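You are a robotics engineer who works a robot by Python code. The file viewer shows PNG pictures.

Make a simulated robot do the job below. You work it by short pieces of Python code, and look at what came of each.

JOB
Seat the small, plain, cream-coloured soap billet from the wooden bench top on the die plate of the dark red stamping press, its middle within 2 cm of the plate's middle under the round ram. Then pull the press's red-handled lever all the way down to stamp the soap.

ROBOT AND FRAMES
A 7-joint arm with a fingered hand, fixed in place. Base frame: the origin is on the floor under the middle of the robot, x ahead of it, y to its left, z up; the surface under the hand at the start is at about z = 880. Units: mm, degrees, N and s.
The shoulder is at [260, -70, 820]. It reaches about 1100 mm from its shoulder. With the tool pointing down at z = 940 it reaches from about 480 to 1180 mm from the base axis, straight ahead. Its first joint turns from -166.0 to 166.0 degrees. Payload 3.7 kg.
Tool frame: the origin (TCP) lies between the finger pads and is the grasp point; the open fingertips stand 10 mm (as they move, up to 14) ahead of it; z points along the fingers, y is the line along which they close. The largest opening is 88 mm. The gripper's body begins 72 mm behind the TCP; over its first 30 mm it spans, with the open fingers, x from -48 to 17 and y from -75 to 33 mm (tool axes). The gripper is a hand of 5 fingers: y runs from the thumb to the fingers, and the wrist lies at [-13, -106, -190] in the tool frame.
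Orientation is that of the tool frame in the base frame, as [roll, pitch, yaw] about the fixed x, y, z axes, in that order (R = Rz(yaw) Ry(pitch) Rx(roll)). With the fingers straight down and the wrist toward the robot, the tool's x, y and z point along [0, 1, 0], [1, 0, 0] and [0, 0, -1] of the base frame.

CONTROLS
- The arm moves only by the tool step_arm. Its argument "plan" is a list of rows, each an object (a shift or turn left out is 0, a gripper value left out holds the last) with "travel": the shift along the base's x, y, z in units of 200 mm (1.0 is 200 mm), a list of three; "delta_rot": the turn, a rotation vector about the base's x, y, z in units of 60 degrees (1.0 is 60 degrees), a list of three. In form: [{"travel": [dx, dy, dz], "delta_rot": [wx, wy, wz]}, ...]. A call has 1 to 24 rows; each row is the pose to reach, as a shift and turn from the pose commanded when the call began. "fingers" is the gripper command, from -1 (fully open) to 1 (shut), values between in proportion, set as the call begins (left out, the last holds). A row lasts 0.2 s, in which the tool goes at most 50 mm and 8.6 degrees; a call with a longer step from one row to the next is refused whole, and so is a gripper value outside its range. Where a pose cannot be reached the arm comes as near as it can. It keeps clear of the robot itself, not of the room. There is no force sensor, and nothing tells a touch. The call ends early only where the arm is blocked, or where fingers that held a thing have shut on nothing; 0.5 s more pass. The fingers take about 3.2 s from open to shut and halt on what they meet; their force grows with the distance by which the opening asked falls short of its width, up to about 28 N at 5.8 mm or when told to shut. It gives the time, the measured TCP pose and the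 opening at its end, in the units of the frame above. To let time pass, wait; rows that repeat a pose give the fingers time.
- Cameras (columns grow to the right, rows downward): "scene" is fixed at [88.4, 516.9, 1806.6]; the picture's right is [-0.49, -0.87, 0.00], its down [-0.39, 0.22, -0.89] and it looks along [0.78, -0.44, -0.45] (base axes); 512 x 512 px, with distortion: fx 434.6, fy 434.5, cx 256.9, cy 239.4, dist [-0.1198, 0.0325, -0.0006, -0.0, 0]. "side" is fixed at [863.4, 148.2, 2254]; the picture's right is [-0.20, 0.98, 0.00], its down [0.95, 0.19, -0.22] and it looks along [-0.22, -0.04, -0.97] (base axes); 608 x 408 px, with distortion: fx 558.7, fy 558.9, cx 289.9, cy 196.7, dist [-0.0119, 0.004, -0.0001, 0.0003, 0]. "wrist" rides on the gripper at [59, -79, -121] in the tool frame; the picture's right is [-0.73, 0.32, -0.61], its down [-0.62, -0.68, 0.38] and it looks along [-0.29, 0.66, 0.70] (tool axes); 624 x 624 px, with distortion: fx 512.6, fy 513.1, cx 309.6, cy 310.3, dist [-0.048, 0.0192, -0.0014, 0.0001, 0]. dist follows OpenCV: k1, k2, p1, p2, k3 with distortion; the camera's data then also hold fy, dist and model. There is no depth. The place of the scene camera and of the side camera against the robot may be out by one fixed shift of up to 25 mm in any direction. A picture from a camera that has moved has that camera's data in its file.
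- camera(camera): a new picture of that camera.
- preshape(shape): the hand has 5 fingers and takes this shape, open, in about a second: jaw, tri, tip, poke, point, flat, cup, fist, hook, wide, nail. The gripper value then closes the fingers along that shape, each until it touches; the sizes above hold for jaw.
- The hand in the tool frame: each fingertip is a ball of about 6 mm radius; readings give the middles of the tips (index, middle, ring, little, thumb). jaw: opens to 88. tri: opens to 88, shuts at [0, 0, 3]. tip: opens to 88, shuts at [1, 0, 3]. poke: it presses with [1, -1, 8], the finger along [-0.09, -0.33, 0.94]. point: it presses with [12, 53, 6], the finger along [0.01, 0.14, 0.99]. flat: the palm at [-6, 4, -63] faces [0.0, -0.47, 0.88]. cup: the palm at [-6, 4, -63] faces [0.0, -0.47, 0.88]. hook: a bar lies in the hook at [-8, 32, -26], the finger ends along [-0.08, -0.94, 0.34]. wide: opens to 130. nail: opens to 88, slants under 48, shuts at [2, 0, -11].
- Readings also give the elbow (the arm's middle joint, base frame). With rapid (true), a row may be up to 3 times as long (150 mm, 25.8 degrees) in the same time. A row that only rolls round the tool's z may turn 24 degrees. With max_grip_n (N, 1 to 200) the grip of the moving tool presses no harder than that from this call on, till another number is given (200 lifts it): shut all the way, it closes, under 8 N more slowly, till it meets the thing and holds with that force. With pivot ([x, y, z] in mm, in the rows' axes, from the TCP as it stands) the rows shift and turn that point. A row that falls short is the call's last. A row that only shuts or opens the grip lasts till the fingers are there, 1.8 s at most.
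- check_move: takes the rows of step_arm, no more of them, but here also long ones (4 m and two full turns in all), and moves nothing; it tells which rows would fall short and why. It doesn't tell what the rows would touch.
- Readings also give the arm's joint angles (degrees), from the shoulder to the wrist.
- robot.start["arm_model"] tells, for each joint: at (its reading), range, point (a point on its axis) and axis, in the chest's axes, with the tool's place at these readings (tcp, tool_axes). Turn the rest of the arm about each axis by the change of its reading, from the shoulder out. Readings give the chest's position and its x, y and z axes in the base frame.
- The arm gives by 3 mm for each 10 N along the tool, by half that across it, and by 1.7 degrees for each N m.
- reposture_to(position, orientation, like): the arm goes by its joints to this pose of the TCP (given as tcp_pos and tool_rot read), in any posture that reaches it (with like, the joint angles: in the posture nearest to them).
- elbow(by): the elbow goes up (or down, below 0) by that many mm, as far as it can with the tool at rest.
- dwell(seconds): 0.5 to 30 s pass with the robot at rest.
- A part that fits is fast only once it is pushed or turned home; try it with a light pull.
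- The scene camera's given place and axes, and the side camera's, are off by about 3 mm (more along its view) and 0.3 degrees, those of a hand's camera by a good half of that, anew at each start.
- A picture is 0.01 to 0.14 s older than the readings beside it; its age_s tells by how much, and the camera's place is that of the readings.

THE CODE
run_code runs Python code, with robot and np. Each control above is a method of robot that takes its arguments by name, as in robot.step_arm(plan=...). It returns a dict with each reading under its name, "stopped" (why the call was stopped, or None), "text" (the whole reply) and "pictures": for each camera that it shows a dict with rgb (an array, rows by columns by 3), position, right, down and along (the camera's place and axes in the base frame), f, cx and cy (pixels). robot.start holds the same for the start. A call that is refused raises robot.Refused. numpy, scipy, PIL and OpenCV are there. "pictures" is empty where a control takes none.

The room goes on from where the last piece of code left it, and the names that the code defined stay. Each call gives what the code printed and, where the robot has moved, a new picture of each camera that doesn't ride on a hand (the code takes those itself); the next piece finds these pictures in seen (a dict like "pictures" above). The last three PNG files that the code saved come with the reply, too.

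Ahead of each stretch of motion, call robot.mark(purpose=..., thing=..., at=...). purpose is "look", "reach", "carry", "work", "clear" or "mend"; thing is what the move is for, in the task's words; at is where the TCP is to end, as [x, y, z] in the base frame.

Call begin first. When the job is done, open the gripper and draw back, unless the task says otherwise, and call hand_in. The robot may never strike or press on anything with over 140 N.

Request:
begin()

```text
The code runs in /workdir/runs/start0.
clock: 0.0
tcp_pos: [983.7, 79.0, 1074.1]
tool_rot: [-179.9, 0.0, 90.0]
finger_gap: 87.8
shape: jaw
fingertips: [[5.7, 48.5, 1.7], [-9.5, 49.5, 3.0], [-22.8, 50.1, -0.4], [-35.9, 47.8, -15.5], [-0.7, -50.1, 0.9]]
joint angles: [-14.3, 22.5, -2.6, 69.2, -8.0, 52.3, 15.0]
elbow: [470.4, -17.5, 1235.0]
chest position: [260.6, -1.6, 820.0]
chest axes: [[1.0, 0.0, -0.0012], [0.0, 1.0, 0.0001], [0.0012, -0.0001, 1.0]]
at 0 s; pictures: scene, side
```

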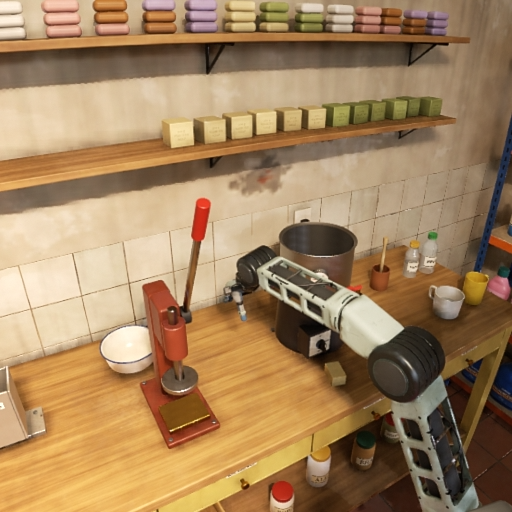

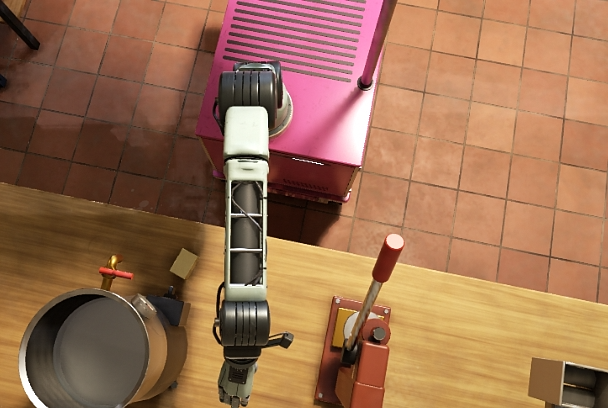

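```python
from PIL import Image
import cv2
print(robot.start.keys())
print(robot.start['arm_model'])
P=robot.start['pictures']
for k,v in P.items():
    print(k,{a:b for a,b in v.items() if a!='rgb'})
def crop(p,box,s,name):
    im=Image.fromarray(p['rgb']).crop(box)
    im=im.resize((im.width*s,im.height*s),Image.BICUBIC); im.save(name)
w=robot.camera(camera='wrist')
print(w['text'])
W0=w['pictures']['wrist']
Image.fromarray(W0['rgb']).save('w0.png')
crop(P['scene'],(110,180,270,460),4,'a.png')
crop(P['side'],(290,220,430,408),6,'b.png')
```

```text
dict_keys(['stopped', 'text', 'clock', 'tcp_pos', 'tool_rot', 'finger_gap', 'shape', 'fingertips', 'joint angles', 'elbow', 'chest position', 'chest axes', 'pictures', 'arm_model'])
{'at': [-14.27, 22.45, -2.6, 69.17, -7.98, 52.31, 15.02], 'range': [[-164.0, 164.0], [-84.0, 118.0], [-147.0, 147.0], [2.0, 147.0], [-164.0, 164.0], [-115.0, 115.0], [-172.0, 172.0]], 'point': [[-0.8, -70.0, -159.3], [-1.0, -69.9, 0.7], [50.6, -56.8, 130.0], [209.0, -18.3, 416.0], [339.4, 9.7, 454.3], [614.6, 67.4, 446.8], [656.8, 67.4, 390.9]], 'axis': [[0.0012, -0.0001, -1.0], [-0.2465, 0.9692, -0.0004], [0.369, 0.0942, 0.9247], [-0.2055, 0.9785, -0.0177], [0.9784, 0.205, -0.0268], [-0.2066, 0.9659, -0.1562], [0.6031, 0.0, -0.7977]], 'slides': [False, False, False, False, False, False, False], 'tcp': [720.8, 80.0, 257.1], 'tool_axes': [[0.0001, 1.0, 0.0], [1.0, -0.0001, 0.0016], [0.0016, 0.0, -1.0]]}
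scene {'position': array([  88.4,  516.9, 1806.6]), 'right': array([-0.4927, -0.8702,  0.    ]), 'down': array([-0.3942,  0.2232, -0.8915]), 'along': array([ 0.7758, -0.4393, -0.453 ]), 'f': 434.6, 'cx': 256.9, 'cy': 239.4, 'fy': 434.5, 'dist': array([-0.1198,  0.0325, -0.0006, -0.    ,  0.    ]), 'model': 'radial', 'age_s': 0.097}
wrist {'position': array([ 904.9,  137.2, 1195.3]), 'right': array([ 0.3237, -0.7268,  0.6058]), 'down': array([-0.6816, -0.6232, -0.3835]), 'along': array([ 0.6562, -0.2888, -0.6971]), 'f': 512.6, 'cx': 309.6, 'cy': 310.3, 'fy': 513.1, 'dist': array([-0.048 ,  0.0192, -0.0014,  0.0001,  0.    ]), 'model': 'radial', 'age_s': 0.093}
side {'position': array([ 863.4,  148.2, 2254. ]), 'right': array([-0.1988,  0.98  ,  0.    ]), 'down': array([ 0.955 ,  0.1937, -0.2247]), 'along': array([-0.2202, -0.0447, -0.9744]), 'f': 558.7, 'cx': 289.9, 'cy': 196.7, 'fy': 558.9, 'dist': array([-0.0119,  0.004 , -0.0001,  0.0003,  0.    ]), 'model': 'radial', 'age_s': 0.089}
taken
at 0 s; pictures: w0.png, a.png, b.png
```

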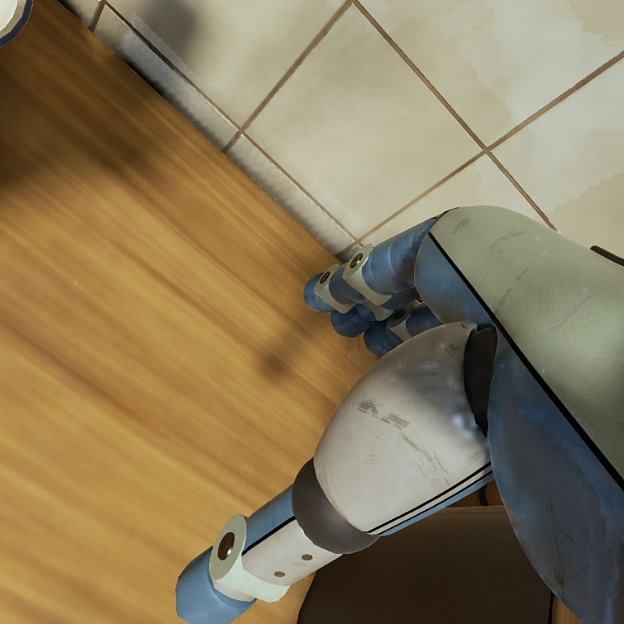

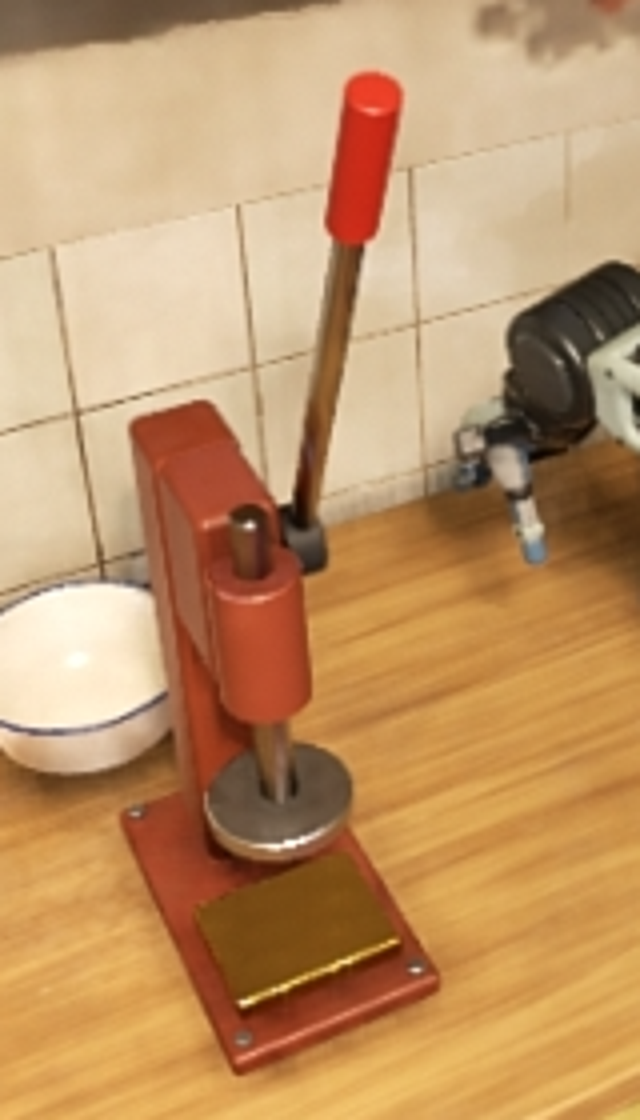

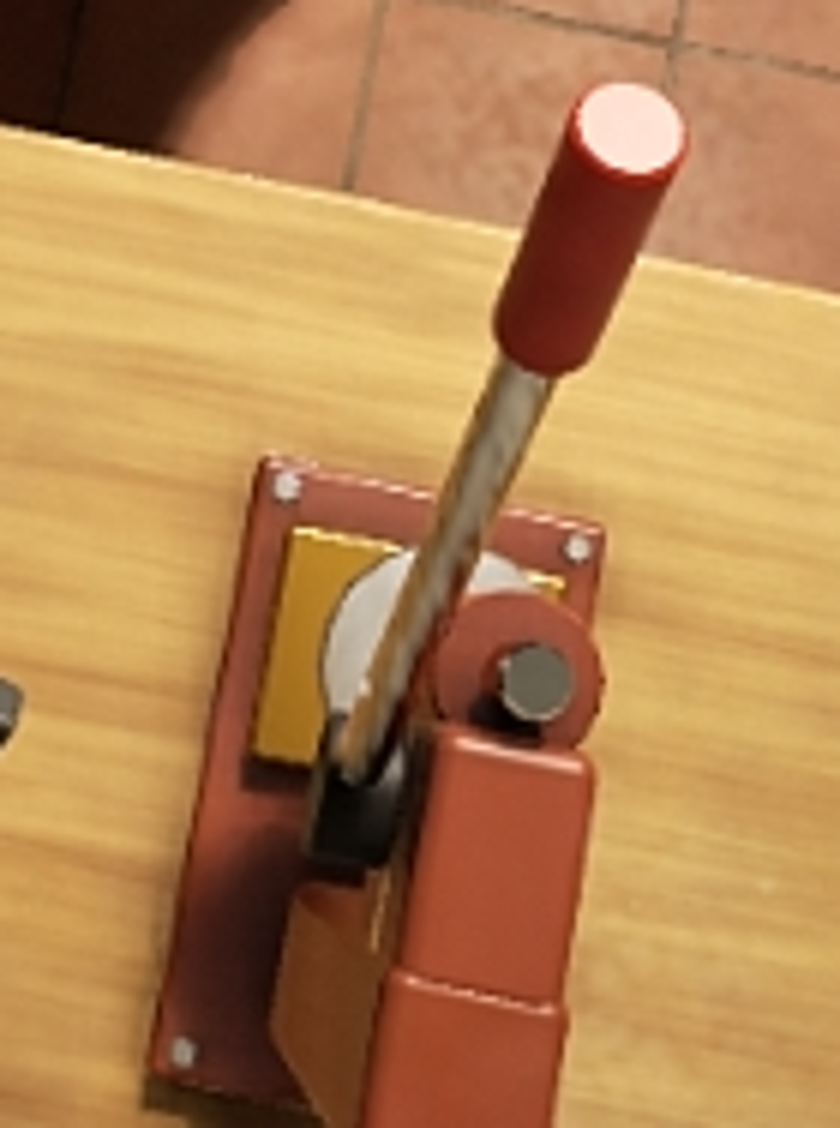

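```python
from scipy.spatial.transform import Rotation as Rot
np.set_printoptions(precision=1,suppress=True)
def K(p): return np.array([[p['f'],0,p['cx']],[0,p['fy'],p['cy']],[0,0,1.]])
def ray(p,uv):
    n=cv2.undistortPoints(np.array([[uv]],float),K(p),np.array(p['dist'],float))[0,0]
    d=n[0]*np.array(p['right'])+n[1]*np.array(p['down'])+np.array(p['along'])
    return np.array(p['position'],float),d/np.linalg.norm(d)
def proj(p,X):
    X=np.atleast_2d(np.array(X,float))-p['position']
    C=X@np.array([p['right'],p['down'],p['along']]).T
    return cv2.projectPoints(C,np.zeros(3),np.zeros(3),K(p),np.array(p['dist'],float))[0][:,0]
def tri(*obs):
    A=np.zeros((3,3));b=np.zeros(3);rs=[ray(p,uv) for p,uv in obs]
    for o,d in rs:
        M=np.eye(3)-np.outer(d,d);A+=M;b+=M@o
    X=np.linalg.solve(A,b)
    return X,np.array([np.linalg.norm(np.cross(X-o,d)) for o,d in rs])
def onz(p,uv,z):
    o,d=ray(p,uv);return o+d*(z-o[2])/d[2]
S,D=P['scene'],P['side']
a=lambda u,v:(110+(u+.5)/4-.5,180+(v+.5)/4-.5)
b=lambda u,v:(290+(u+.5)/6-.5,220+(v+.5)/6-.5)
for n,s,d in [('boltFR',(416,968),(287,486)),('boltFL',(243,1039),(578,547)),('plateFR',(399,937),(293,531)),('plateFL',(241,1002),(563,579)),('plateBR',(347,850),(254,757)),('ramtop',(246,515),(536,683)),('handletop',(374,92),(630,128)),('hub',(303,527),(355,770)),('handlebot',(351,228),(546,325))]:
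    print(n,*tri((S,a(*s)),(D,b(*d))))
crop(S,(300,340,370,410),10,'a.png')
crop(D,(150,230,220,300),10,'b.png')
im=Image.new('RGB',(1400,700))
im.paste(Image.fromarray(S['rgb']).crop((210,260,280,330)).resize((700,700),Image.BICUBIC),(0,0))
im.paste(Image.fromarray(D['rgb']).crop((200,308,300,408)).resize((700,700),Image.BICUBIC),(700,0))
im.save('c.png')
R0=Rot.from_euler('xyz',robot.start['tool_rot'],degrees=True).as_matrix()
tips=np.array(robot.start['tcp_pos'])+np.array(robot.start['fingertips'])@R0.T
print((proj(S,tips)-[210,260]+.5)*10);print((proj(D,list(tips)+[W0['position']])-[200,308]+.5)*7)
```

```text
boltFR [785.3 246.4 919.9] [0.1 0.1]
boltFL [785.7 361.1 921.2] [0.6 0.6]
plateFR [802.2 250.2 933.3] [0.5 0.5]
plateFL [799.7 355.3 936.2] [0.3 0.3]
plateBR [888.2 250.3 931. ] [1.3 1.3]
ramtop [ 845.5  302.5 1250.6] [0.8 0.8]
handletop [ 730.   259.9 1528.7] [1.2 1.2]
hub [ 880.7  259.8 1204.8] [1. 1.]
handlebot [ 766.3  260.4 1448.4] [0.9 0.9]
[[167.1 441.2]
 [212.7 428.3]
 [252.1 404.8]
 [294.4 353.4]
 [346.6 614.7]]
[[298.2 673.2]
 [246.1 665. ]
 [199.1 659. ]
 [149.9 648. ]
 [349.9 319.1]
 [560.2 276.7]]
at 0 s; pictures: a.png, b.png, c.png
```

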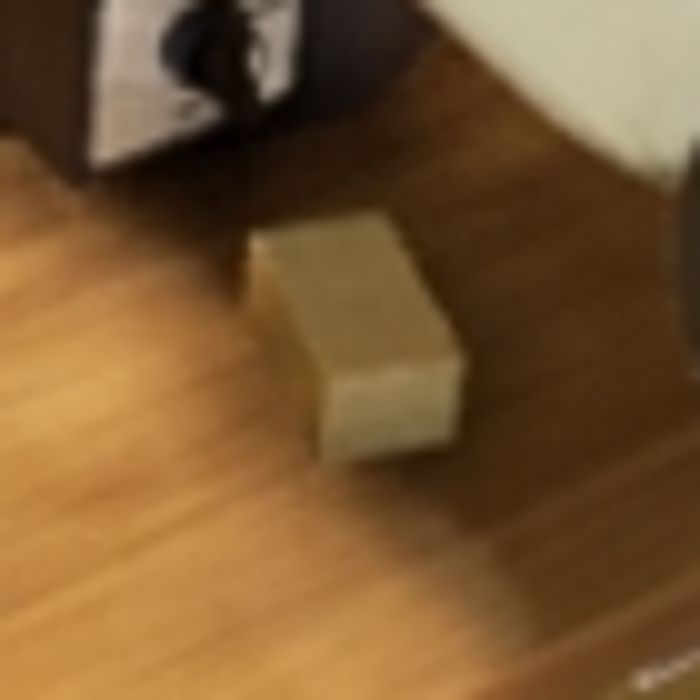

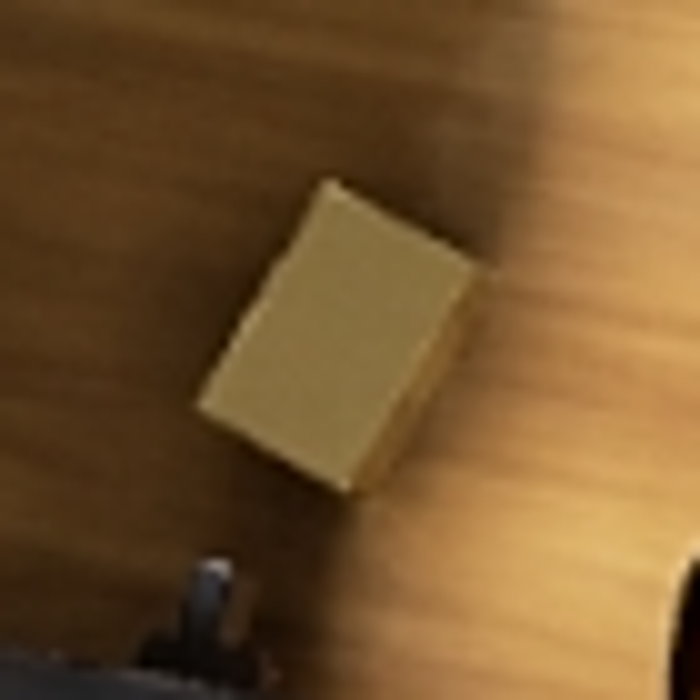

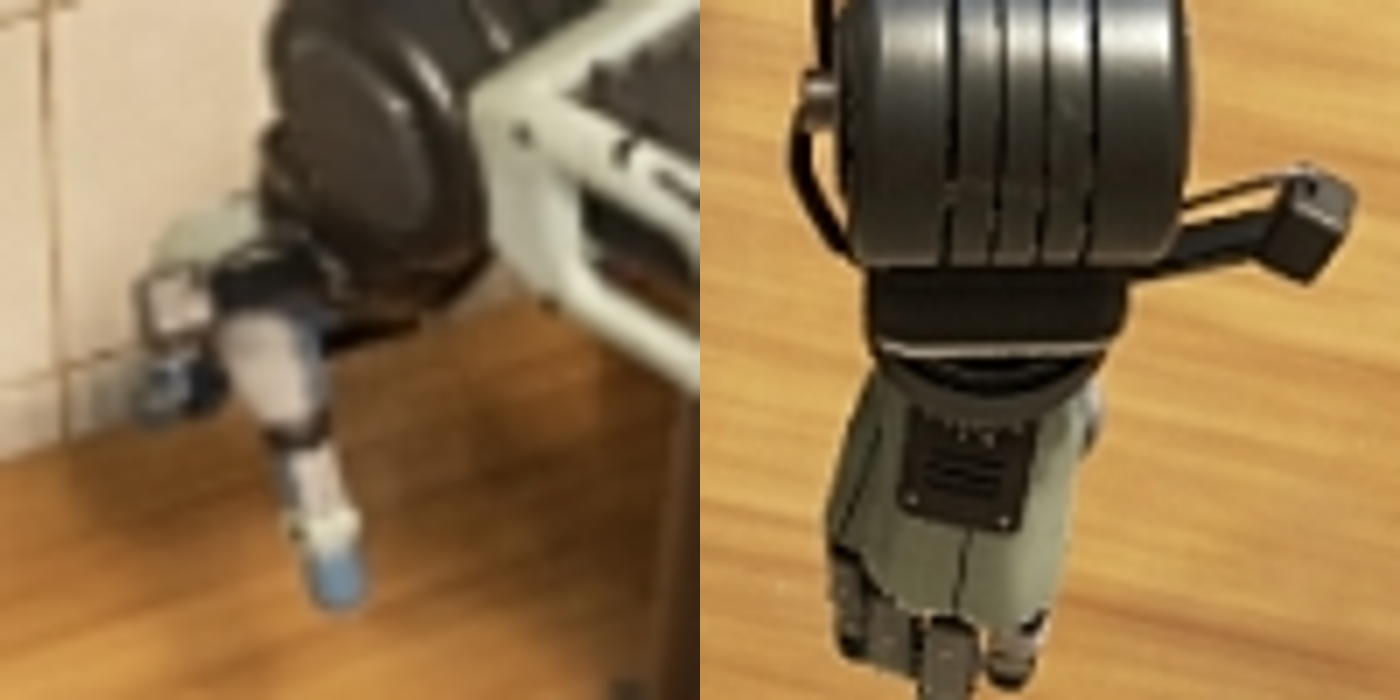

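```python
a2=lambda u,v:(300+u/10-.5,340+v/10-.5)
b2=lambda u,v:(150+u/10-.5,230+v/10-.5)
C=[]
for n,s,d in [('nearR',(465,355),(328,177)),('nearL',(328,377),(479,266)),('farL',(250,232),(347,493)),('farR',(385,211),(195,406))]:
    X,r=tri((S,a2(*s)),(D,b2(*d)));C.append(X);print(n,X,r)
C=np.array(C);print(C.mean(0),[np.linalg.norm(C[i]-C[i-1]) for i in range(4)])
for X,s in [(C[0],(455,443)),(C[1],(321,464))]:
    o,d=ray(S,a2(*s));t=((X-o)[:2]@d[:2])/(d[:2]@d[:2]);print(o+t*d)
print('base corner', tri((S,a(438,975)),(D,b(265,457))), tri((S,a(236,1062)),(D,b(604,524))))
X=tri((S,a(236,1062)),(D,b(604,524)))[0]
o,d=ray(S,a(239,1077));t=((X-o)[:2]@d[:2])/(d[:2]@d[:2]);print(o+t*d)
print('knob',onz(D,b2(213,565),1000),onz(D,(188,303),1030),onz(D,(187,345),900))
for sh in [(0,0,0),(0,0,15),(0,5,15),(-5,5,15),(-5,8,18)]:
    print(sh,(proj(S,tips[[0,4]]+sh)-[210,260]+.5)*10,(proj(D,np.array(list(tips[:4])+[W0['position']])+sh)-[200,308]+.5)*7)
print(proj(W0,tips))
crop(S,(260,200,420,410),5,'a.png')
crop(D,(60,220,260,408),5,'b.png')
crop(S,(150,350,230,450),10,'c.png')
```

```text
nearR [ 737.5 -137.1  933.6] [1.8 1.8]
nearL [750.5 -97.7 933.8] [0.7 0.7]
farL [ 808.7 -115.5  932.4] [1.2 1.2]
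farR [ 796.2 -155.4  931.9] [1.5 1.5]
[ 773.2 -126.4  932.9] [np.float64(61.50297366113757), np.float64(41.40090779245174), np.float64(60.914144289882834), np.float64(41.806828711984835)]
[ 738.2 -136.4  899. ]
[750.3 -97.9 900.3]
base corner (array([775.8, 236. , 917.3]), array([0., 0.])) (array([774.7, 370.1, 917.9]), array([0.7, 0.7]))
[774.5 369.2 903.4]
knob [ 832.3 -128.4 1000. ] [ 860.9  -76.5 1030. ] [955.4 -79.6 900. ]
(0, 0, 0) [[167.1 441.2]
 [346.6 614.7]] [[298.2 673.2]
 [246.1 665. ]
 [199.1 659. ]
 [149.9 648. ]
 [560.2 276.7]]
(0, 0, 15) [[165.3 398.5]
 [345.8 570.5]] [[293.8 680.4]
 [241.  672.1]
 [193.3 666. ]
 [143.4 655. ]
 [559.1 278.8]]
(0, 5, 15) [[149.7 403.4]
 [329.5 576. ]] [[311.1 684.1]
 [258.2 675.8]
 [210.6 669.8]
 [160.9 658.8]
 [578.1 282.8]]
(-5, 5, 15) [[157.3 412.1]
 [338.2 585.8]] [[314.9 665.8]
 [262.1 657.6]
 [214.5 651.5]
 [164.9 640.2]
 [582.  263.2]]
(-5, 8, 18) [[147.4 406.5]
 [328.2 580.2]] [[324.4 669.5]
 [271.5 661.2]
 [223.8 655.1]
 [174.1 643.9]
 [593.3 266. ]]
[[323.1 291.1]
 [351.2 316.8]
 [382.5 334.2]
 [435.4 346.1]
 [218.5 577.5]]
at 0 s; pictures: a.png, b.png, c.png
```

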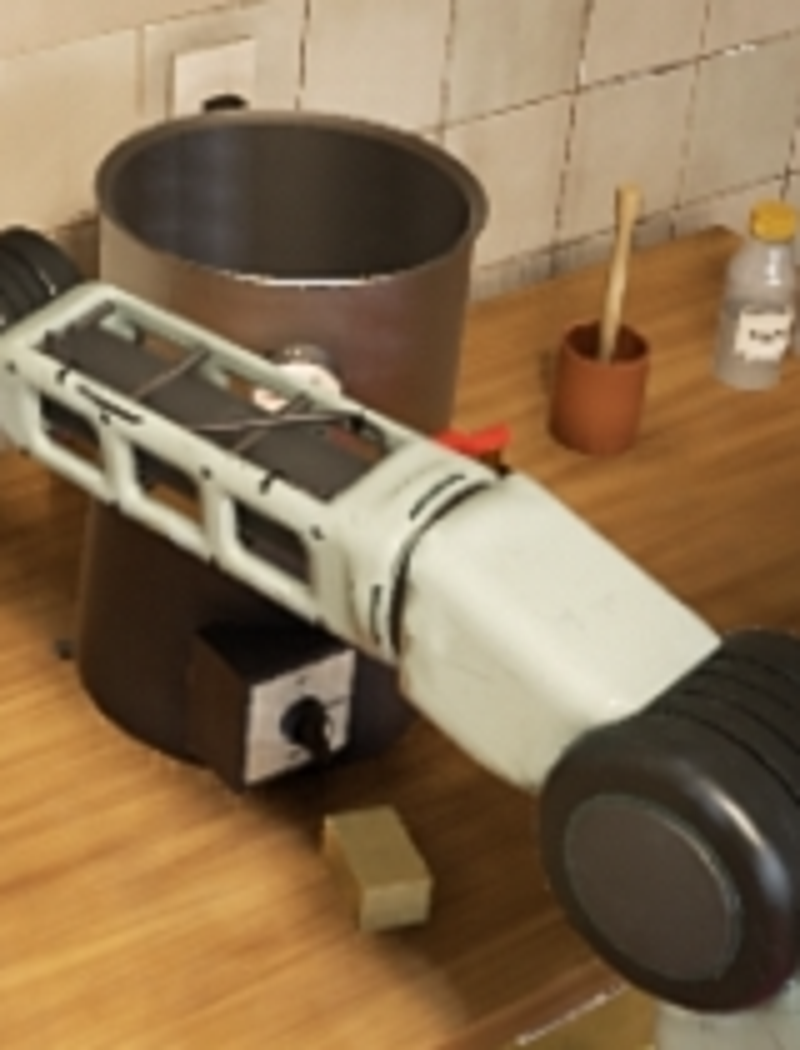

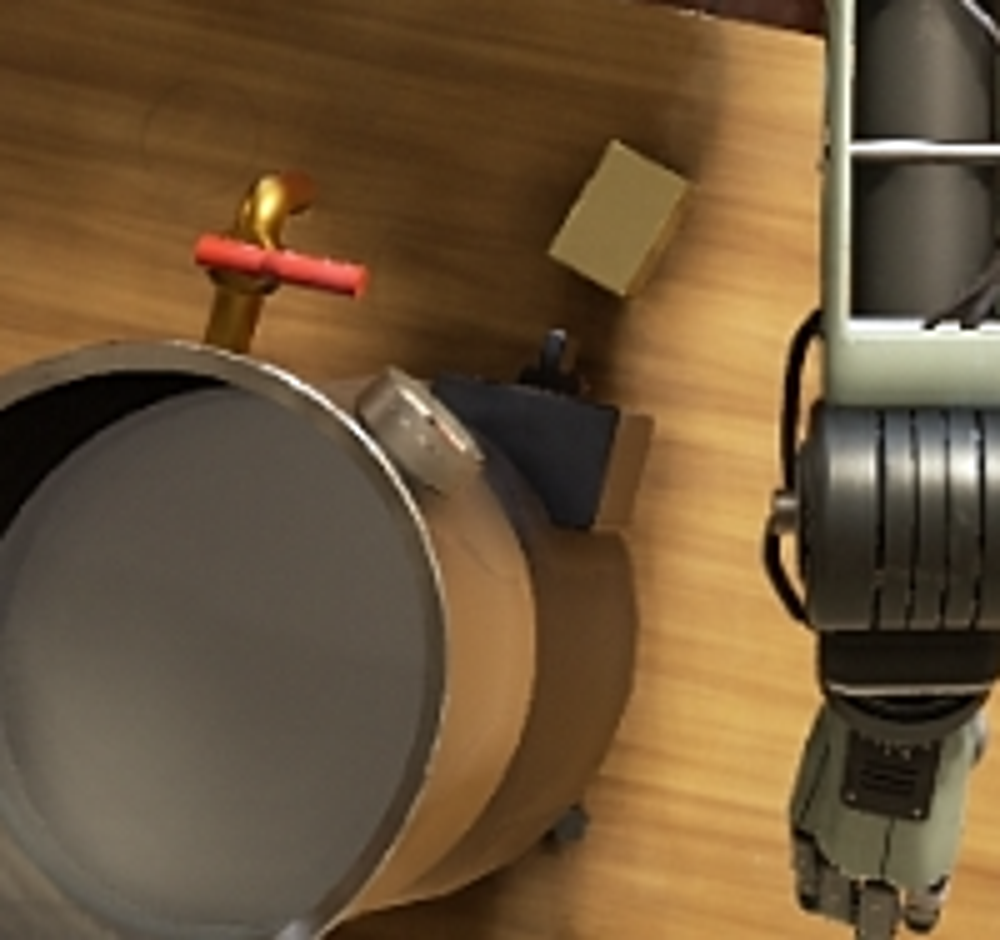

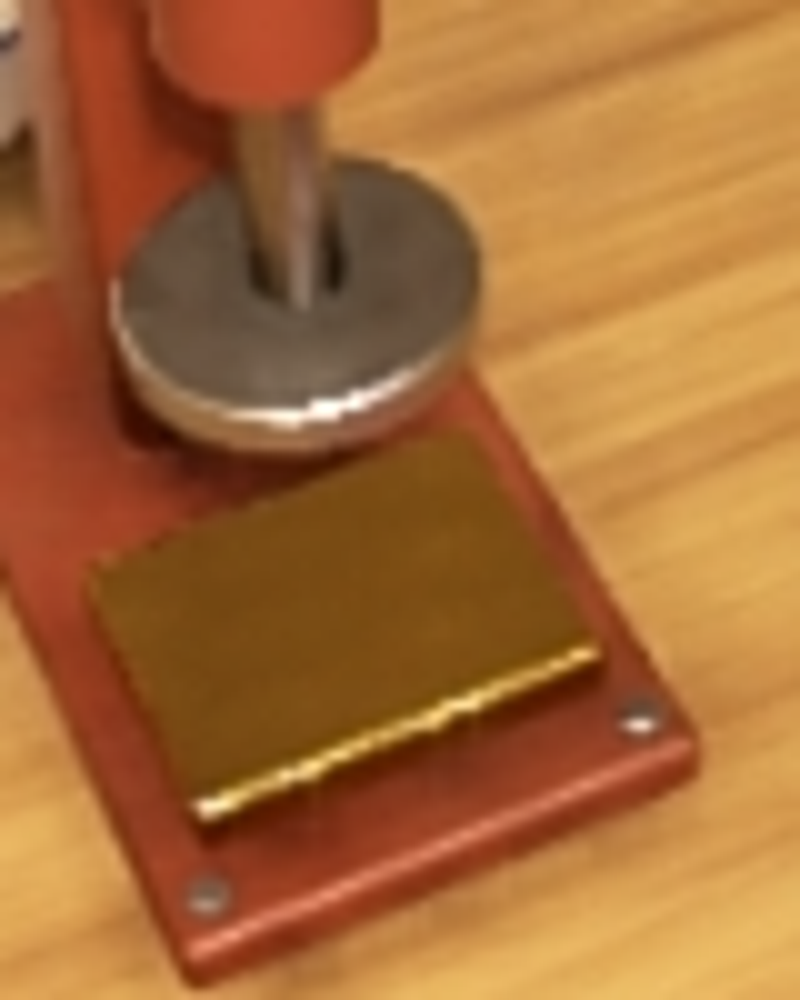

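```python
c3=lambda u,v:(150+u/10-.5,350+v/10-.5)
def onvert(p,uv,xy):
    o,d=ray(p,uv);t=((np.array(xy)-o[:2])@d[:2])/(d[:2]@d[:2]);return o+t*d
X=onvert(S,c3(298,285),(845,303));print('disc top',X)
for uv in [(115,310),(482,265),(310,412)]:
    Y=onz(S,c3(*uv),X[2]);print(Y,np.linalg.norm(Y-X))
print('disc bottom',onvert(S,c3(312,457),Y[:2]))
print('housing bottom', onvert(S,c3(270,108),(845-30,303+13)))
pc=np.array([onz(S,c3(*uv),933) for uv in [(83,565),(470,420),(603,652),(198,812)]]);print(pc,pc.mean(0))
a5=lambda u,v:(260+u/5-.5,200+v/5-.5)
b5=lambda u,v:(60+u/5-.5,220+v/5-.5)
print('box corner',tri((S,a5(250,686)),(D,b5(619,407))))
print('knob',tri((S,a5(322,722)),(D,b5(556,333))))
print('tap',tri((S,a5(508,433)),(D,b5(198,248))))
print('gauge',tri((S,a5(298,365)),(D,b5(430,420))))
print('rim',tri((S,a5(292,195)),(D,(84,352))))
print('head corner',tri((S,a(131,422)),(D,b(553,1128))))
print('head step L',tri((S,a(160,467)),(D,b(565,1012))),tri((S,a(237,443)),(D,b(392,975))))
print('column base front L',onz(S,c3(130,447),918))
crop(S,(165,270,215,335),14,'a.png')
crop(D,(330,320,390,385),14,'b.png')
```

```text
disc top [ 844.9  302.5 1045.2]
[ 857.9  344.2 1045.2] 43.62180822629635
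[ 829.9  261.  1045.2] 44.14628211067738
[ 805.   314.8 1045.2] 41.683474043251174
disc bottom [ 805.3  315.6 1030.6]
housing bottom [ 814.   312.6 1131.2]
[[888.7 355.7 933. ]
 [887.6 248.6 933. ]
 [799.4 249.8 933. ]
 [801.2 356.2 933. ]] [844.2 302.6 933. ]
box corner (array([ 858.8,  -92.4, 1002.1]), array([0.6, 0.6]))
knob (array([ 833.7, -130.5,  978.1]), array([3.3, 3.3]))
tap (array([ 833. , -244.2, 1139.6]), array([1.8, 1.8]))
gauge (array([ 878. , -123.3, 1196.9]), array([0., 0.]))
rim (array([ 981.6, -196. , 1236.6]), array([2.3, 2.3]))
head corner (array([ 966.2,  329.1, 1250.3]), array([1.1, 1.1]))
head step L (array([ 934.4,  326.5, 1236.8]), array([2.4, 2.4])) (array([ 934.8,  277.3, 1237.3]), array([0.6, 0.6]))
column base front L [935.9 328.4 918. ]
at 0 s; pictures: a.png, b.png
```

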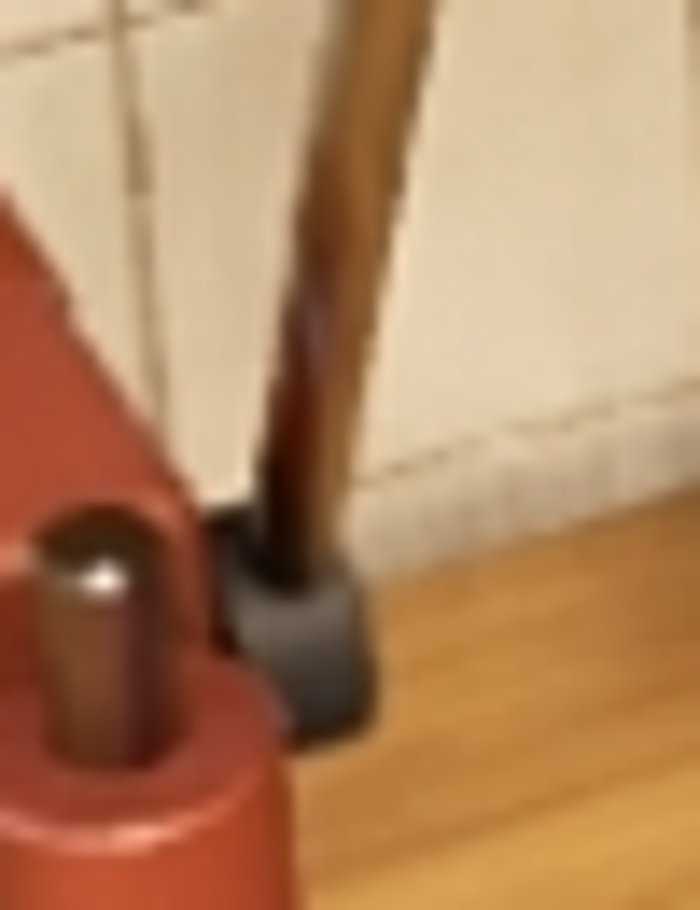

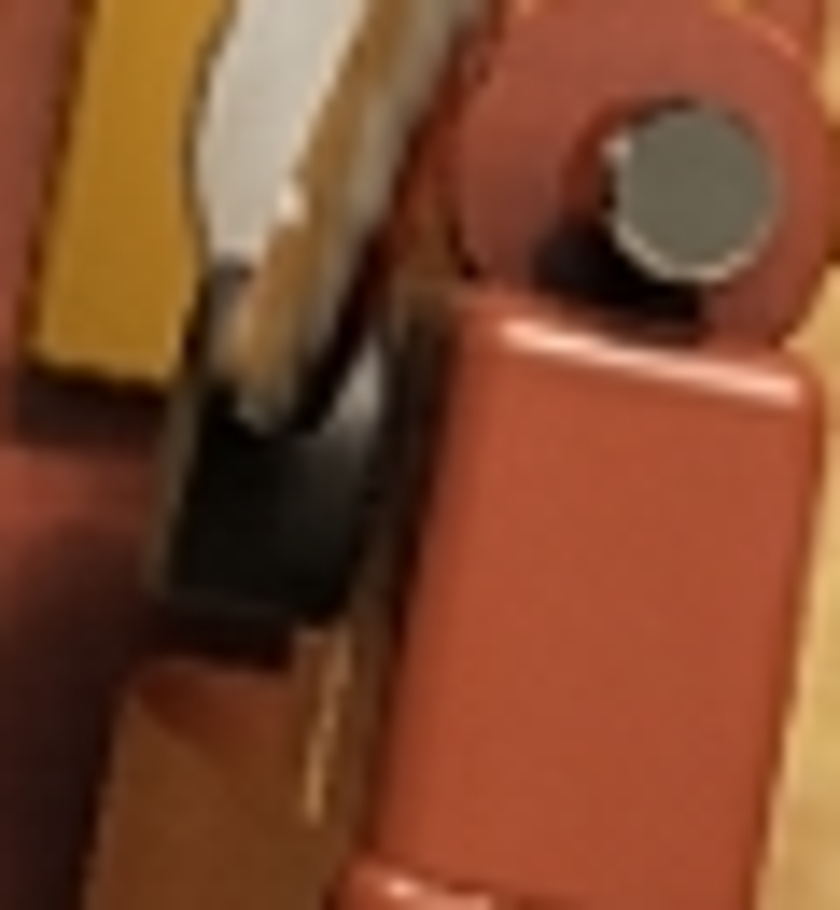

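```python
from scipy.spatial.transform import Slerp
SH=np.array([-5,5,16.])
def Rht(h,t):
    h,t=np.radians([h,t])
    z=np.array([np.cos(t)*np.cos(h),np.cos(t)*np.sin(h),-np.sin(t)]);x=np.array([np.sin(t)*np.cos(h),np.sin(t)*np.sin(h),np.cos(t)])
    return np.array([x,np.cross(z,x),z]).T
cmd=[np.array(robot.start['tcp_pos'],float),R0.copy()]
def rows(poses):
    return [{'travel':list(map(float,(p-cmd[0])/200)),'delta_rot':list(map(float,Rot.from_matrix(R@cmd[1].T).as_rotvec(degrees=True)/60))} for p,R in poses]
def steps(poses):
    q=[tuple(cmd)]+list(poses)
    return max(np.linalg.norm(q[i+1][0]-q[i][0]) for i in range(len(poses))),max(np.degrees(Rot.from_matrix(q[i+1][1]@q[i][1].T).magnitude()) for i in range(len(poses)))
def go(poses,**k):
    global last
    last=robot.step_arm(plan=rows(poses),**k)
    cmd[0],cmd[1]=np.array(poses[-1][0],float),poses[-1][1].copy()
    print(last['text']);print('aim',cmd[0],Rot.from_matrix(cmd[1]).as_euler('xyz',degrees=True))
    return last
def bez(pts,s):
    pts=[np.array(p,float) for p in pts]
    while len(pts)>1: pts=[(1-s)*pts[i]+s*pts[i+1] for i in range(len(pts)-1)]
    return pts[0]
def ease(s,k=0.6): return (1-k)*s+k*(3*s*s-2*s**3)
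def curve(pts,R1,n,r0=0,r1=1,start=None):
    st=start or cmd
    sl=Slerp([0,1],Rot.from_matrix([st[1],R1]));out=[]
    for i in range(1,n+1):
        s=ease(i/n);out.append((bez([st[0]]+list(pts),s),sl(np.clip((s-r0)/(r1-r0),0,1)).as_matrix()))
    return out
def pose(r): return np.array(r['tcp_pos'],float),Rot.from_euler('xyz',r['tool_rot'],degrees=True).as_matrix()
Bc=C.mean(0)-SH
ax=(C[2]+C[3]-C[0]-C[1]);hd=np.degrees(np.arctan2(ax[1],ax[0]));print(Bc,hd)
fw=np.array([np.cos(np.radians(hd)),np.sin(np.radians(hd)),0])
G=Bc-13*fw+[0,0,-9];Rg=Rht(hd,43)
pre=G-45*fw+[0,0,55]
robot.mark(purpose='reach',thing='soap billet',at=list(map(float,G)))
r=robot.preshape(shape='tri');print(r['text'])
path=curve([(760,70,1065),pre],Rg,19)
print(steps(path));print(robot.check_move(plan=rows(path))['text'])
W=robot.camera(camera='wrist')['pictures']['wrist'];Image.fromarray(W['rgb']).save('w.png')
```

```text
[ 778.2 -131.4  916.9] -17.158853053596353
clock: 0.9
tcp_pos: [983.9, 79.4, 1073.9]
tool_rot: [-179.9, 0.0, 90.0]
finger_gap: 86.4
shape: tri
fingertips: [[7.0, 48.0, 2.6], [-7.3, 50.0, 3.0], [-20.8, -6.2, -42.3], [-31.1, -8.4, -47.3], [-0.7, -50.1, 0.9]]
joint angles: [-14.3, 22.5, -2.6, 69.1, -8.0, 52.4, 15.1]
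elbow: [470.4, -17.5, 1235.0]
chest position: [260.6, -1.6, 820.0]
chest axes: [[1.0, 0.0, -0.0012], [0.0, 1.0, 0.0001], [0.0012, -0.0001, 1.0]]
(np.float64(23.54153614530329), np.float64(7.799249760412096))
every row is in reach
fingertips at the last pose, as now bent (base frame): [[713.0, -162.0, 968.0], [704.0, -160.0, 957.0], [680.0, -94.0, 977.0], [671.0, -89.0, 974.0], [737.0, -66.0, 963.0]]
at 1 s; pictures: scene, side, w.png
```

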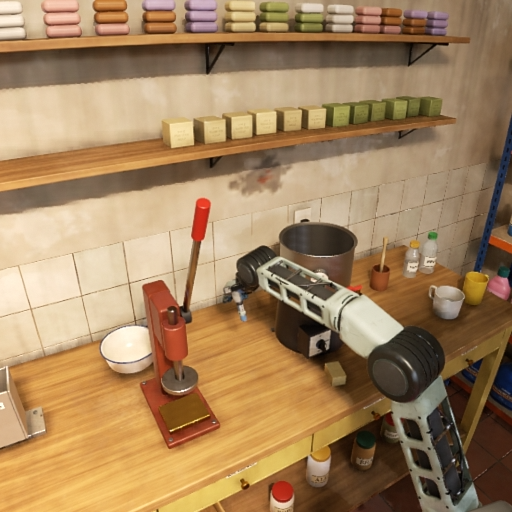

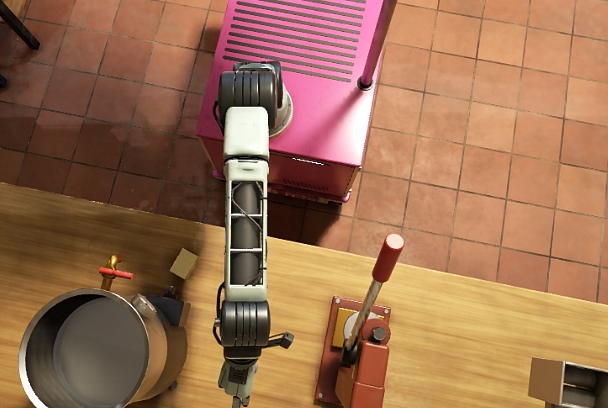

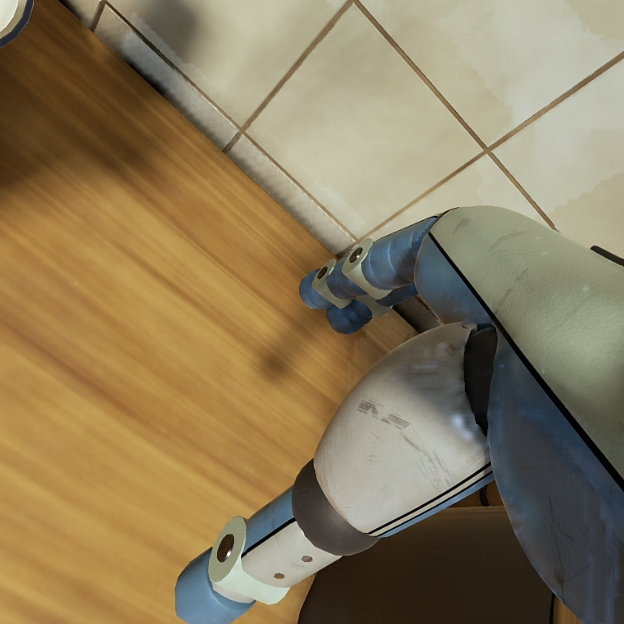

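```python
r=go(path,fingers=-0.8)
W1=robot.camera(camera='wrist')['pictures']['wrist'];Image.fromarray(W1['rgb']).save('w.png')
print(proj(W1,C-SH))
```

```text
clock: 6.7
tcp_pos: [720.0, -111.3, 964.5]
tool_rot: [179.8, -47.0, -17.0]
finger_gap: 79.0
shape: tri
fingertips: [[6.9, 45.7, 3.8], [-6.8, 46.0, 2.8], [-20.9, -5.7, -46.3], [-29.8, -6.9, -52.4], [-0.1, -46.0, 2.0]]
joint angles: [-96.1, 45.0, -111.5, 129.9, -5.6, 30.4, 120.3]
elbow: [266.9, 251.4, 1160.3]
joints allow a turn about the tool's z of: [140.0, -70.0]
chest position: [260.3, -1.2, 820.1]
chest axes: [[1.0, 0.0, -0.0009], [0.0, 1.0, -0.0004], [0.0009, 0.0004, 1.0]]
aim [ 722.8 -114.3  962.9] [180.  -47.  -17.2]
[[259.6 415.2]
 [213.  508.6]
 [ 78.7 468.8]
 [135.9 387.9]]
at 7 s; pictures: scene, side, w.png
```

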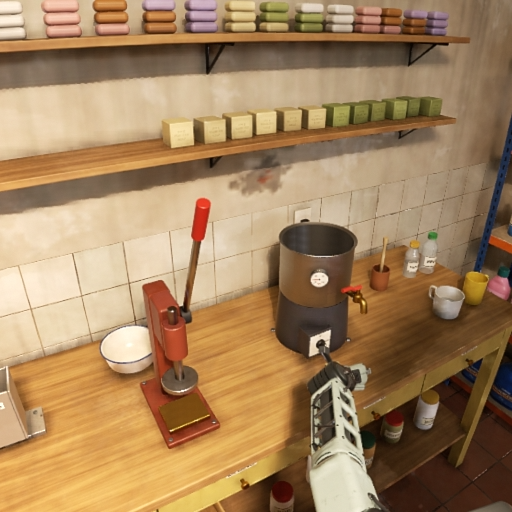

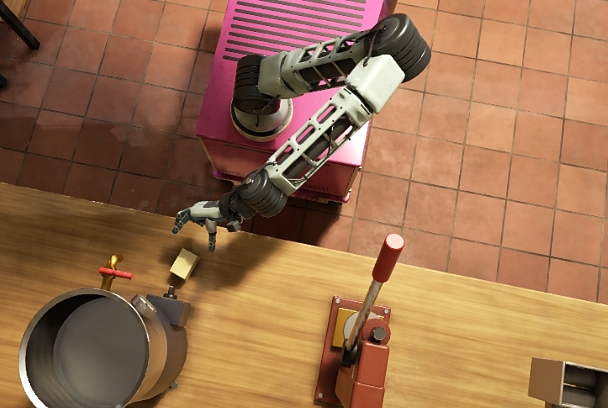

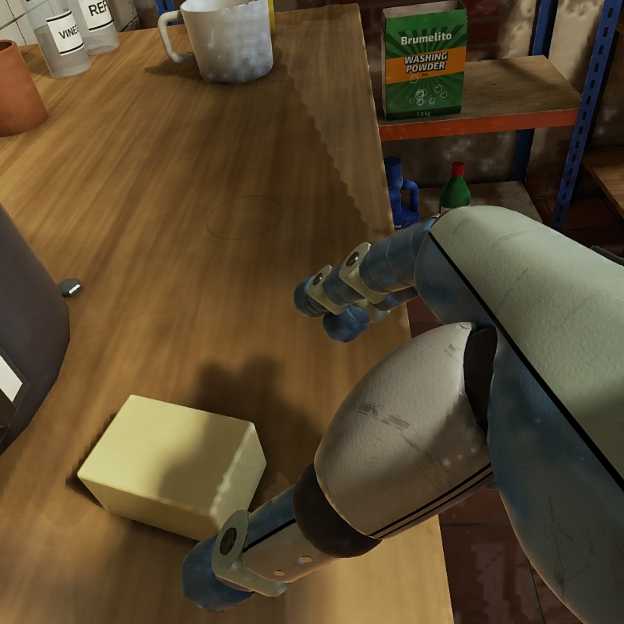

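```python
from scipy.optimize import least_squares
w=robot.camera(camera='wrist');W1b=w['pictures']['wrist'];print(W1['position'],W1b['position'],w.keys())
p_,R_=pose(last);print(p_+R_@[59,-79,-121], R0.T@(W0['position']-robot.start['tcp_pos']),R_.T@(W1['position']-p_))
crop(W1b,(60,370,290,560),4,'a.png')
crop(seen['side'],(155,185,255,295),8,'b.png')
tp=p_+np.array(last['fingertips'])@R_.T
print((proj(D,tp+SH)-[155,185]+.5)*8)
```

```text
[ 698.7  -22.6 1088.5] [ 698.7  -22.6 1088.5] dict_keys(['stopped', 'text', 'taken', 'pictures'])
[ 697.3  -21.3 1090. ] [  58.2  -79.  -121.1] [  59.1  -78.2 -118.7]
[[167.6 374.3]
 [191.1 349. ]
 [412.6 282.9]
 [436.  254.7]
 [454.9 509.7]]
at 7 s; pictures: a.png, b.png
```

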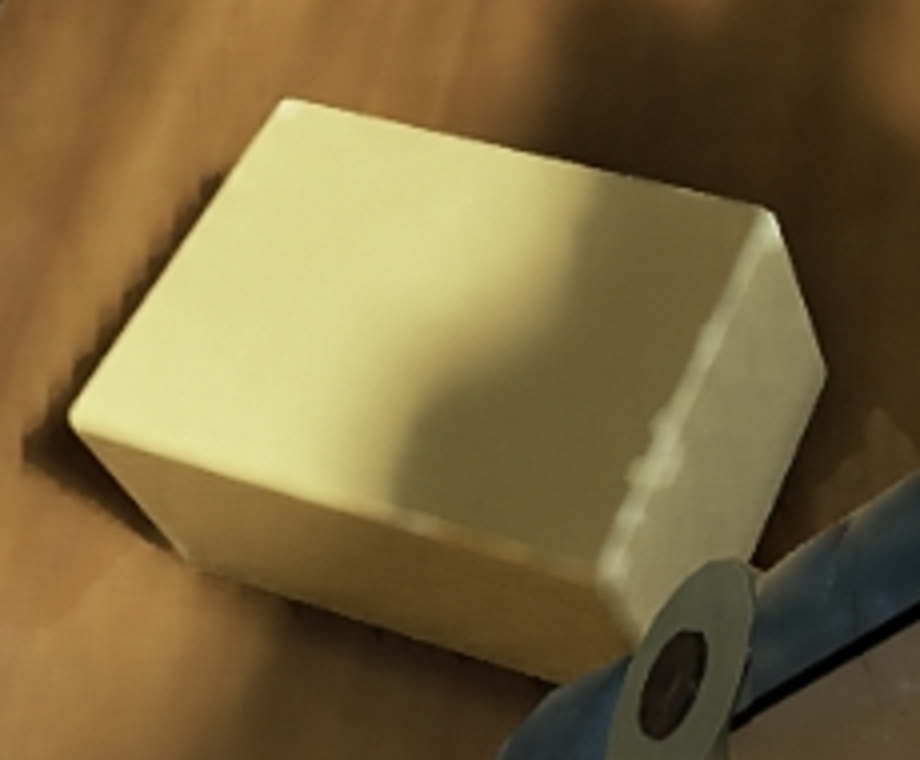

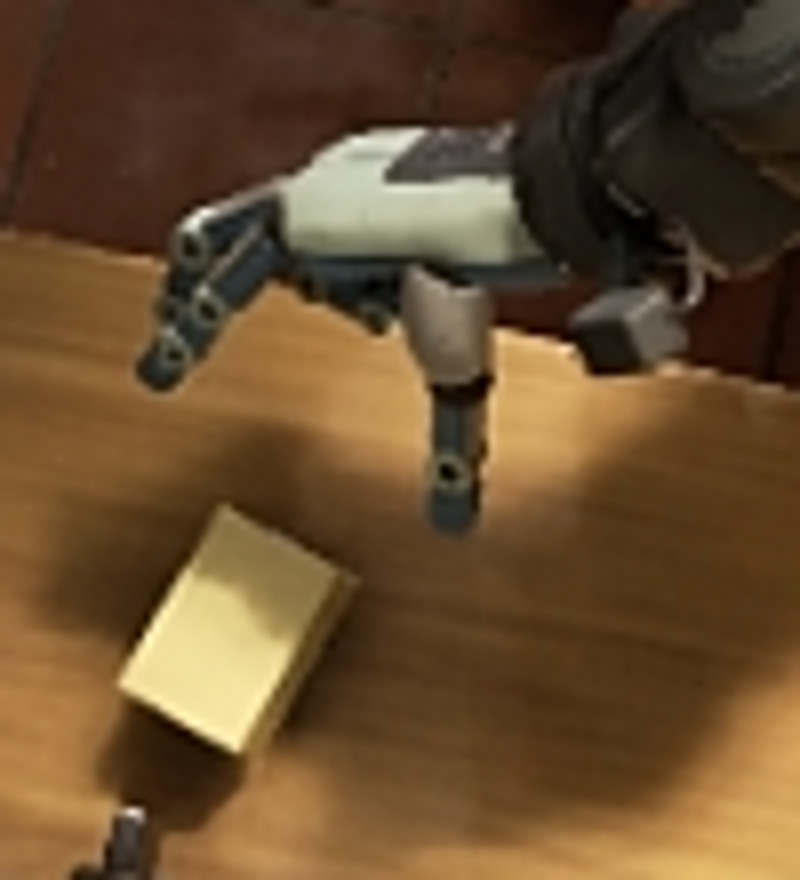

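```python
def box(c,h,L,Wd,H):
    f=np.array([np.cos(np.radians(h)),np.sin(np.radians(h)),0]);l=np.array([-f[1],f[0],0])
    top=np.array([c+sx*L/2*f+sy*Wd/2*l for sx,sy in [(-1,-1),(-1,1),(1,1),(1,-1)]])
    return np.vstack([top,top-[0,0,H]])
wa=lambda u,v:(60+u/4-.5,370+v/4-.5)
ow=np.array([wa(*x) for x in [(775,208),(601,580),(65,420),(284,95),(828,375),(190,567)]]);iw=[0,1,2,3,4,6]
os_=np.array([a2(*x) for x in [(465,355),(328,377),(250,232),(385,211),(455,443),(321,464)]])
od=np.array([b2(*x) for x in [(328,177),(479,266),(347,493),(195,406)]])
def res(x):
    B=box(x[:3],*x[3:7]);sh=x[7:10]
    return np.r_[(proj(W1b,B[iw])-ow).ravel()/1.0,(proj(S,B[:6]+sh)-os_).ravel()/.5,(proj(D,B[:4]+sh)-od).ravel()/.3,(sh-[-5,5,16])/5]
f=least_squares(res,np.r_[Bc,hd,61,42,33,SH]);print(f.x,f.fun)
```

```text
[ 781.3 -131.   913.2  -16.8   61.    41.4   33.3   -8.4    4.1   19.8] [-0.1  0.2 -0.6  0.7 -0.4 -0.4  0.1 -0.1  0.6 -0.5  0.7 -0.2  1.7 -0.3
  1.2  0.5  1.4 -0.3  1.2 -0.8  1.1 -0.6  0.5  0.4  0.6  1.9  0.3 -0.4
  0.6  0.1  0.9  1.2 -0.7 -0.2  0.8]
at 7 s; pictures: none, as the robot has not moved
```

```python
SH=np.array([-7.5,4,19.]);Bc=np.array([780.7,-131,913.4]);hd=-16.9
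fw=np.array([np.cos(np.radians(hd)),np.sin(np.radians(hd)),0])
G=Bc-12*fw;G[2]=903;Rg=Rht(hd,43)
robot.mark(purpose='reach',thing='soap billet',at=list(map(float,G)))
r=go(curve([G+[0,0,22]-10*fw,G],Rg,7),fingers=-0.45)
W2=robot.camera(camera='wrist')['pictures']['wrist'];Image.fromarray(W2['rgb']).save('w.png')
print(proj(W2,box(Bc,hd,61,41.4,33.3)))
crop(robot.camera(camera='side')['pictures']['side'],(155,200,255,300),8,'b.png')
```

```text
clock: 8.3
tcp_pos: [767.8, -125.3, 905.1]
tool_rot: [179.8, -47.0, -17.0]
finger_gap: 65.3
shape: tri
fingertips: [[7.4, 37.8, 5.0], [-7.8, 38.4, 4.1], [-20.9, -5.7, -46.3], [-30.6, -7.1, -51.8], [0.0, -37.6, 3.1]]
joint angles: [-83.5, 46.2, -98.4, 129.0, -3.5, 23.0, 124.0]
elbow: [338.2, 254.5, 1147.1]
joints allow a turn about the tool's z of: [150.0, -80.0]
chest position: [260.4, -1.2, 820.1]
chest axes: [[1.0, 0.0, -0.001], [0.0, 1.0, -0.0004], [0.001, 0.0004, 1.0]]
aim [ 769.2 -127.5  903. ] [180.  -47.  -16.9]
[[365.5 347.5]
 [324.8 467.3]
 [124.4 416.8]
 [191.1 318. ]
 [369.2 411.2]
 [335.3 523.4]
 [160.9 473.9]
 [214.7 379.2]]
at 8 s; pictures: scene, side, w.png, b.png
```

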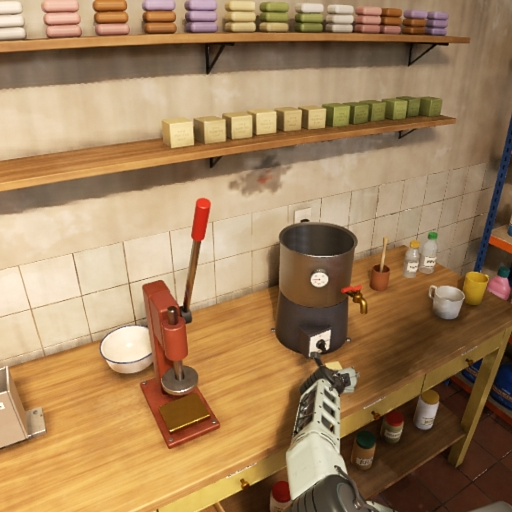

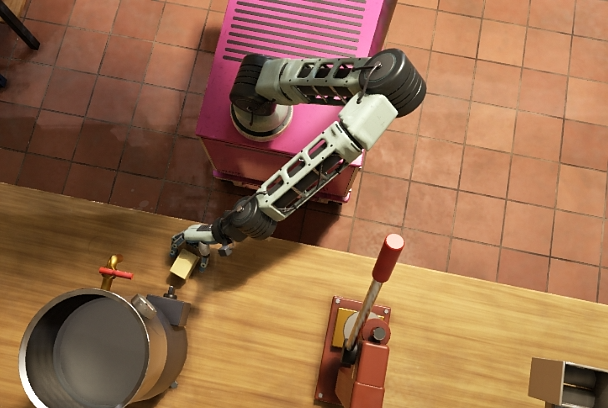

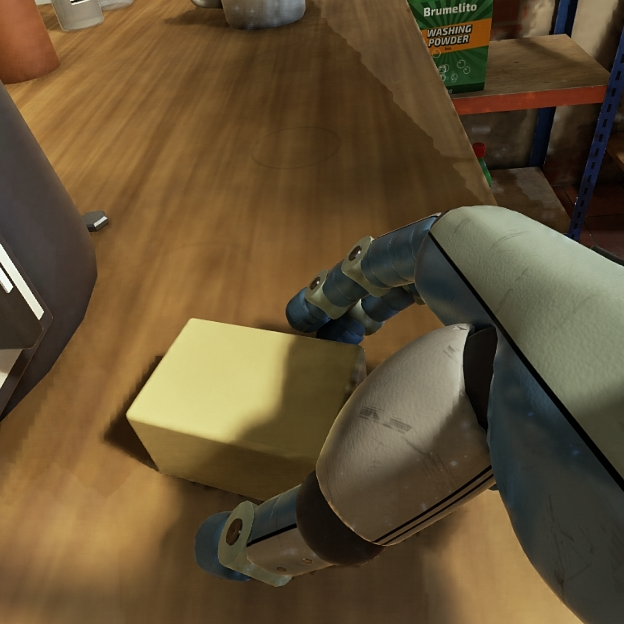

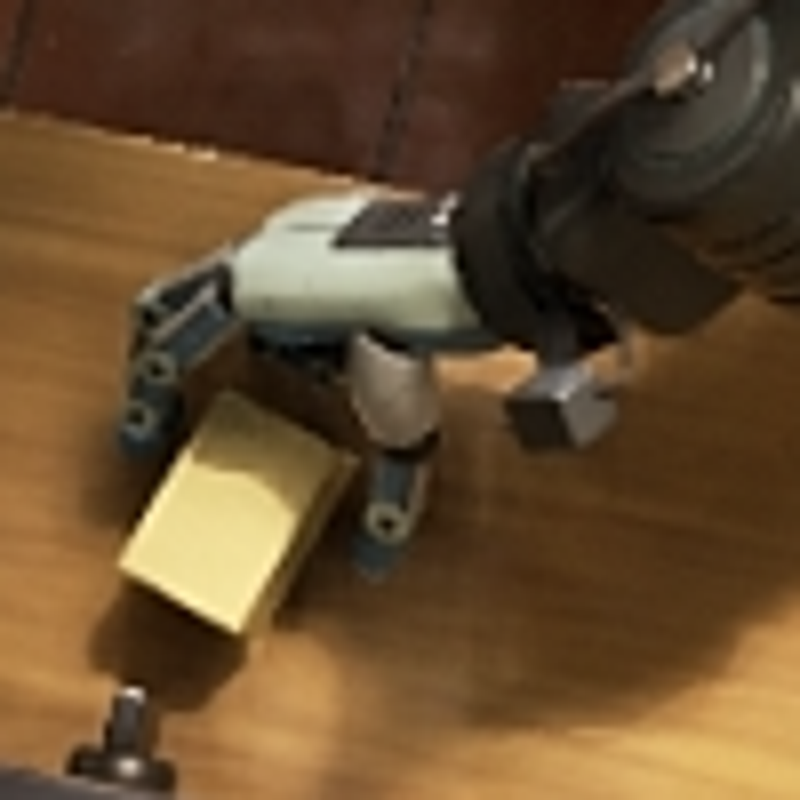

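```python
r=go([(G,Rg)],fingers=1,max_grip_n=16)
W3=robot.camera(camera='wrist')['pictures']['wrist'];Image.fromarray(W3['rgb']).save('w.png')
print(proj(W3,box(Bc,hd,61,41.4,33.3)))
crop(robot.camera(camera='side')['pictures']['side'],(155,200,255,300),8,'b.png')
```

```text
clock: 10.4
tcp_pos: [767.6, -125.4, 905.0]
tool_rot: [179.7, -46.9, -17.1]
finger_gap: 34.1
shape: tri
fingertips: [[7.3, 23.2, 2.9], [-6.9, 22.1, 2.7], [-21.6, -6.3, -49.7], [-30.4, -6.8, -55.3], [-0.2, -25.7, 3.1]]
joint angles: [-83.6, 46.2, -98.4, 129.0, -3.5, 23.0, 124.0]
elbow: [339.0, 256.7, 1146.0]
joints allow a turn about the tool's z of: [150.0, -80.0]
chest position: [260.4, -1.2, 820.1]
chest axes: [[1.0, 0.0, -0.001], [0.0, 1.0, -0.0004], [0.001, 0.0004, 1.0]]
aim [ 769.2 -127.5  903. ] [180.  -47.  -16.9]
[[364.8 347.7]
 [324.  467.7]
 [123.5 417. ]
 [190.3 318.1]
 [368.5 411.4]
 [334.5 523.7]
 [160.  474.1]
 [214.  379.2]]
at 10 s; pictures: scene, side, w.png, b.png
```

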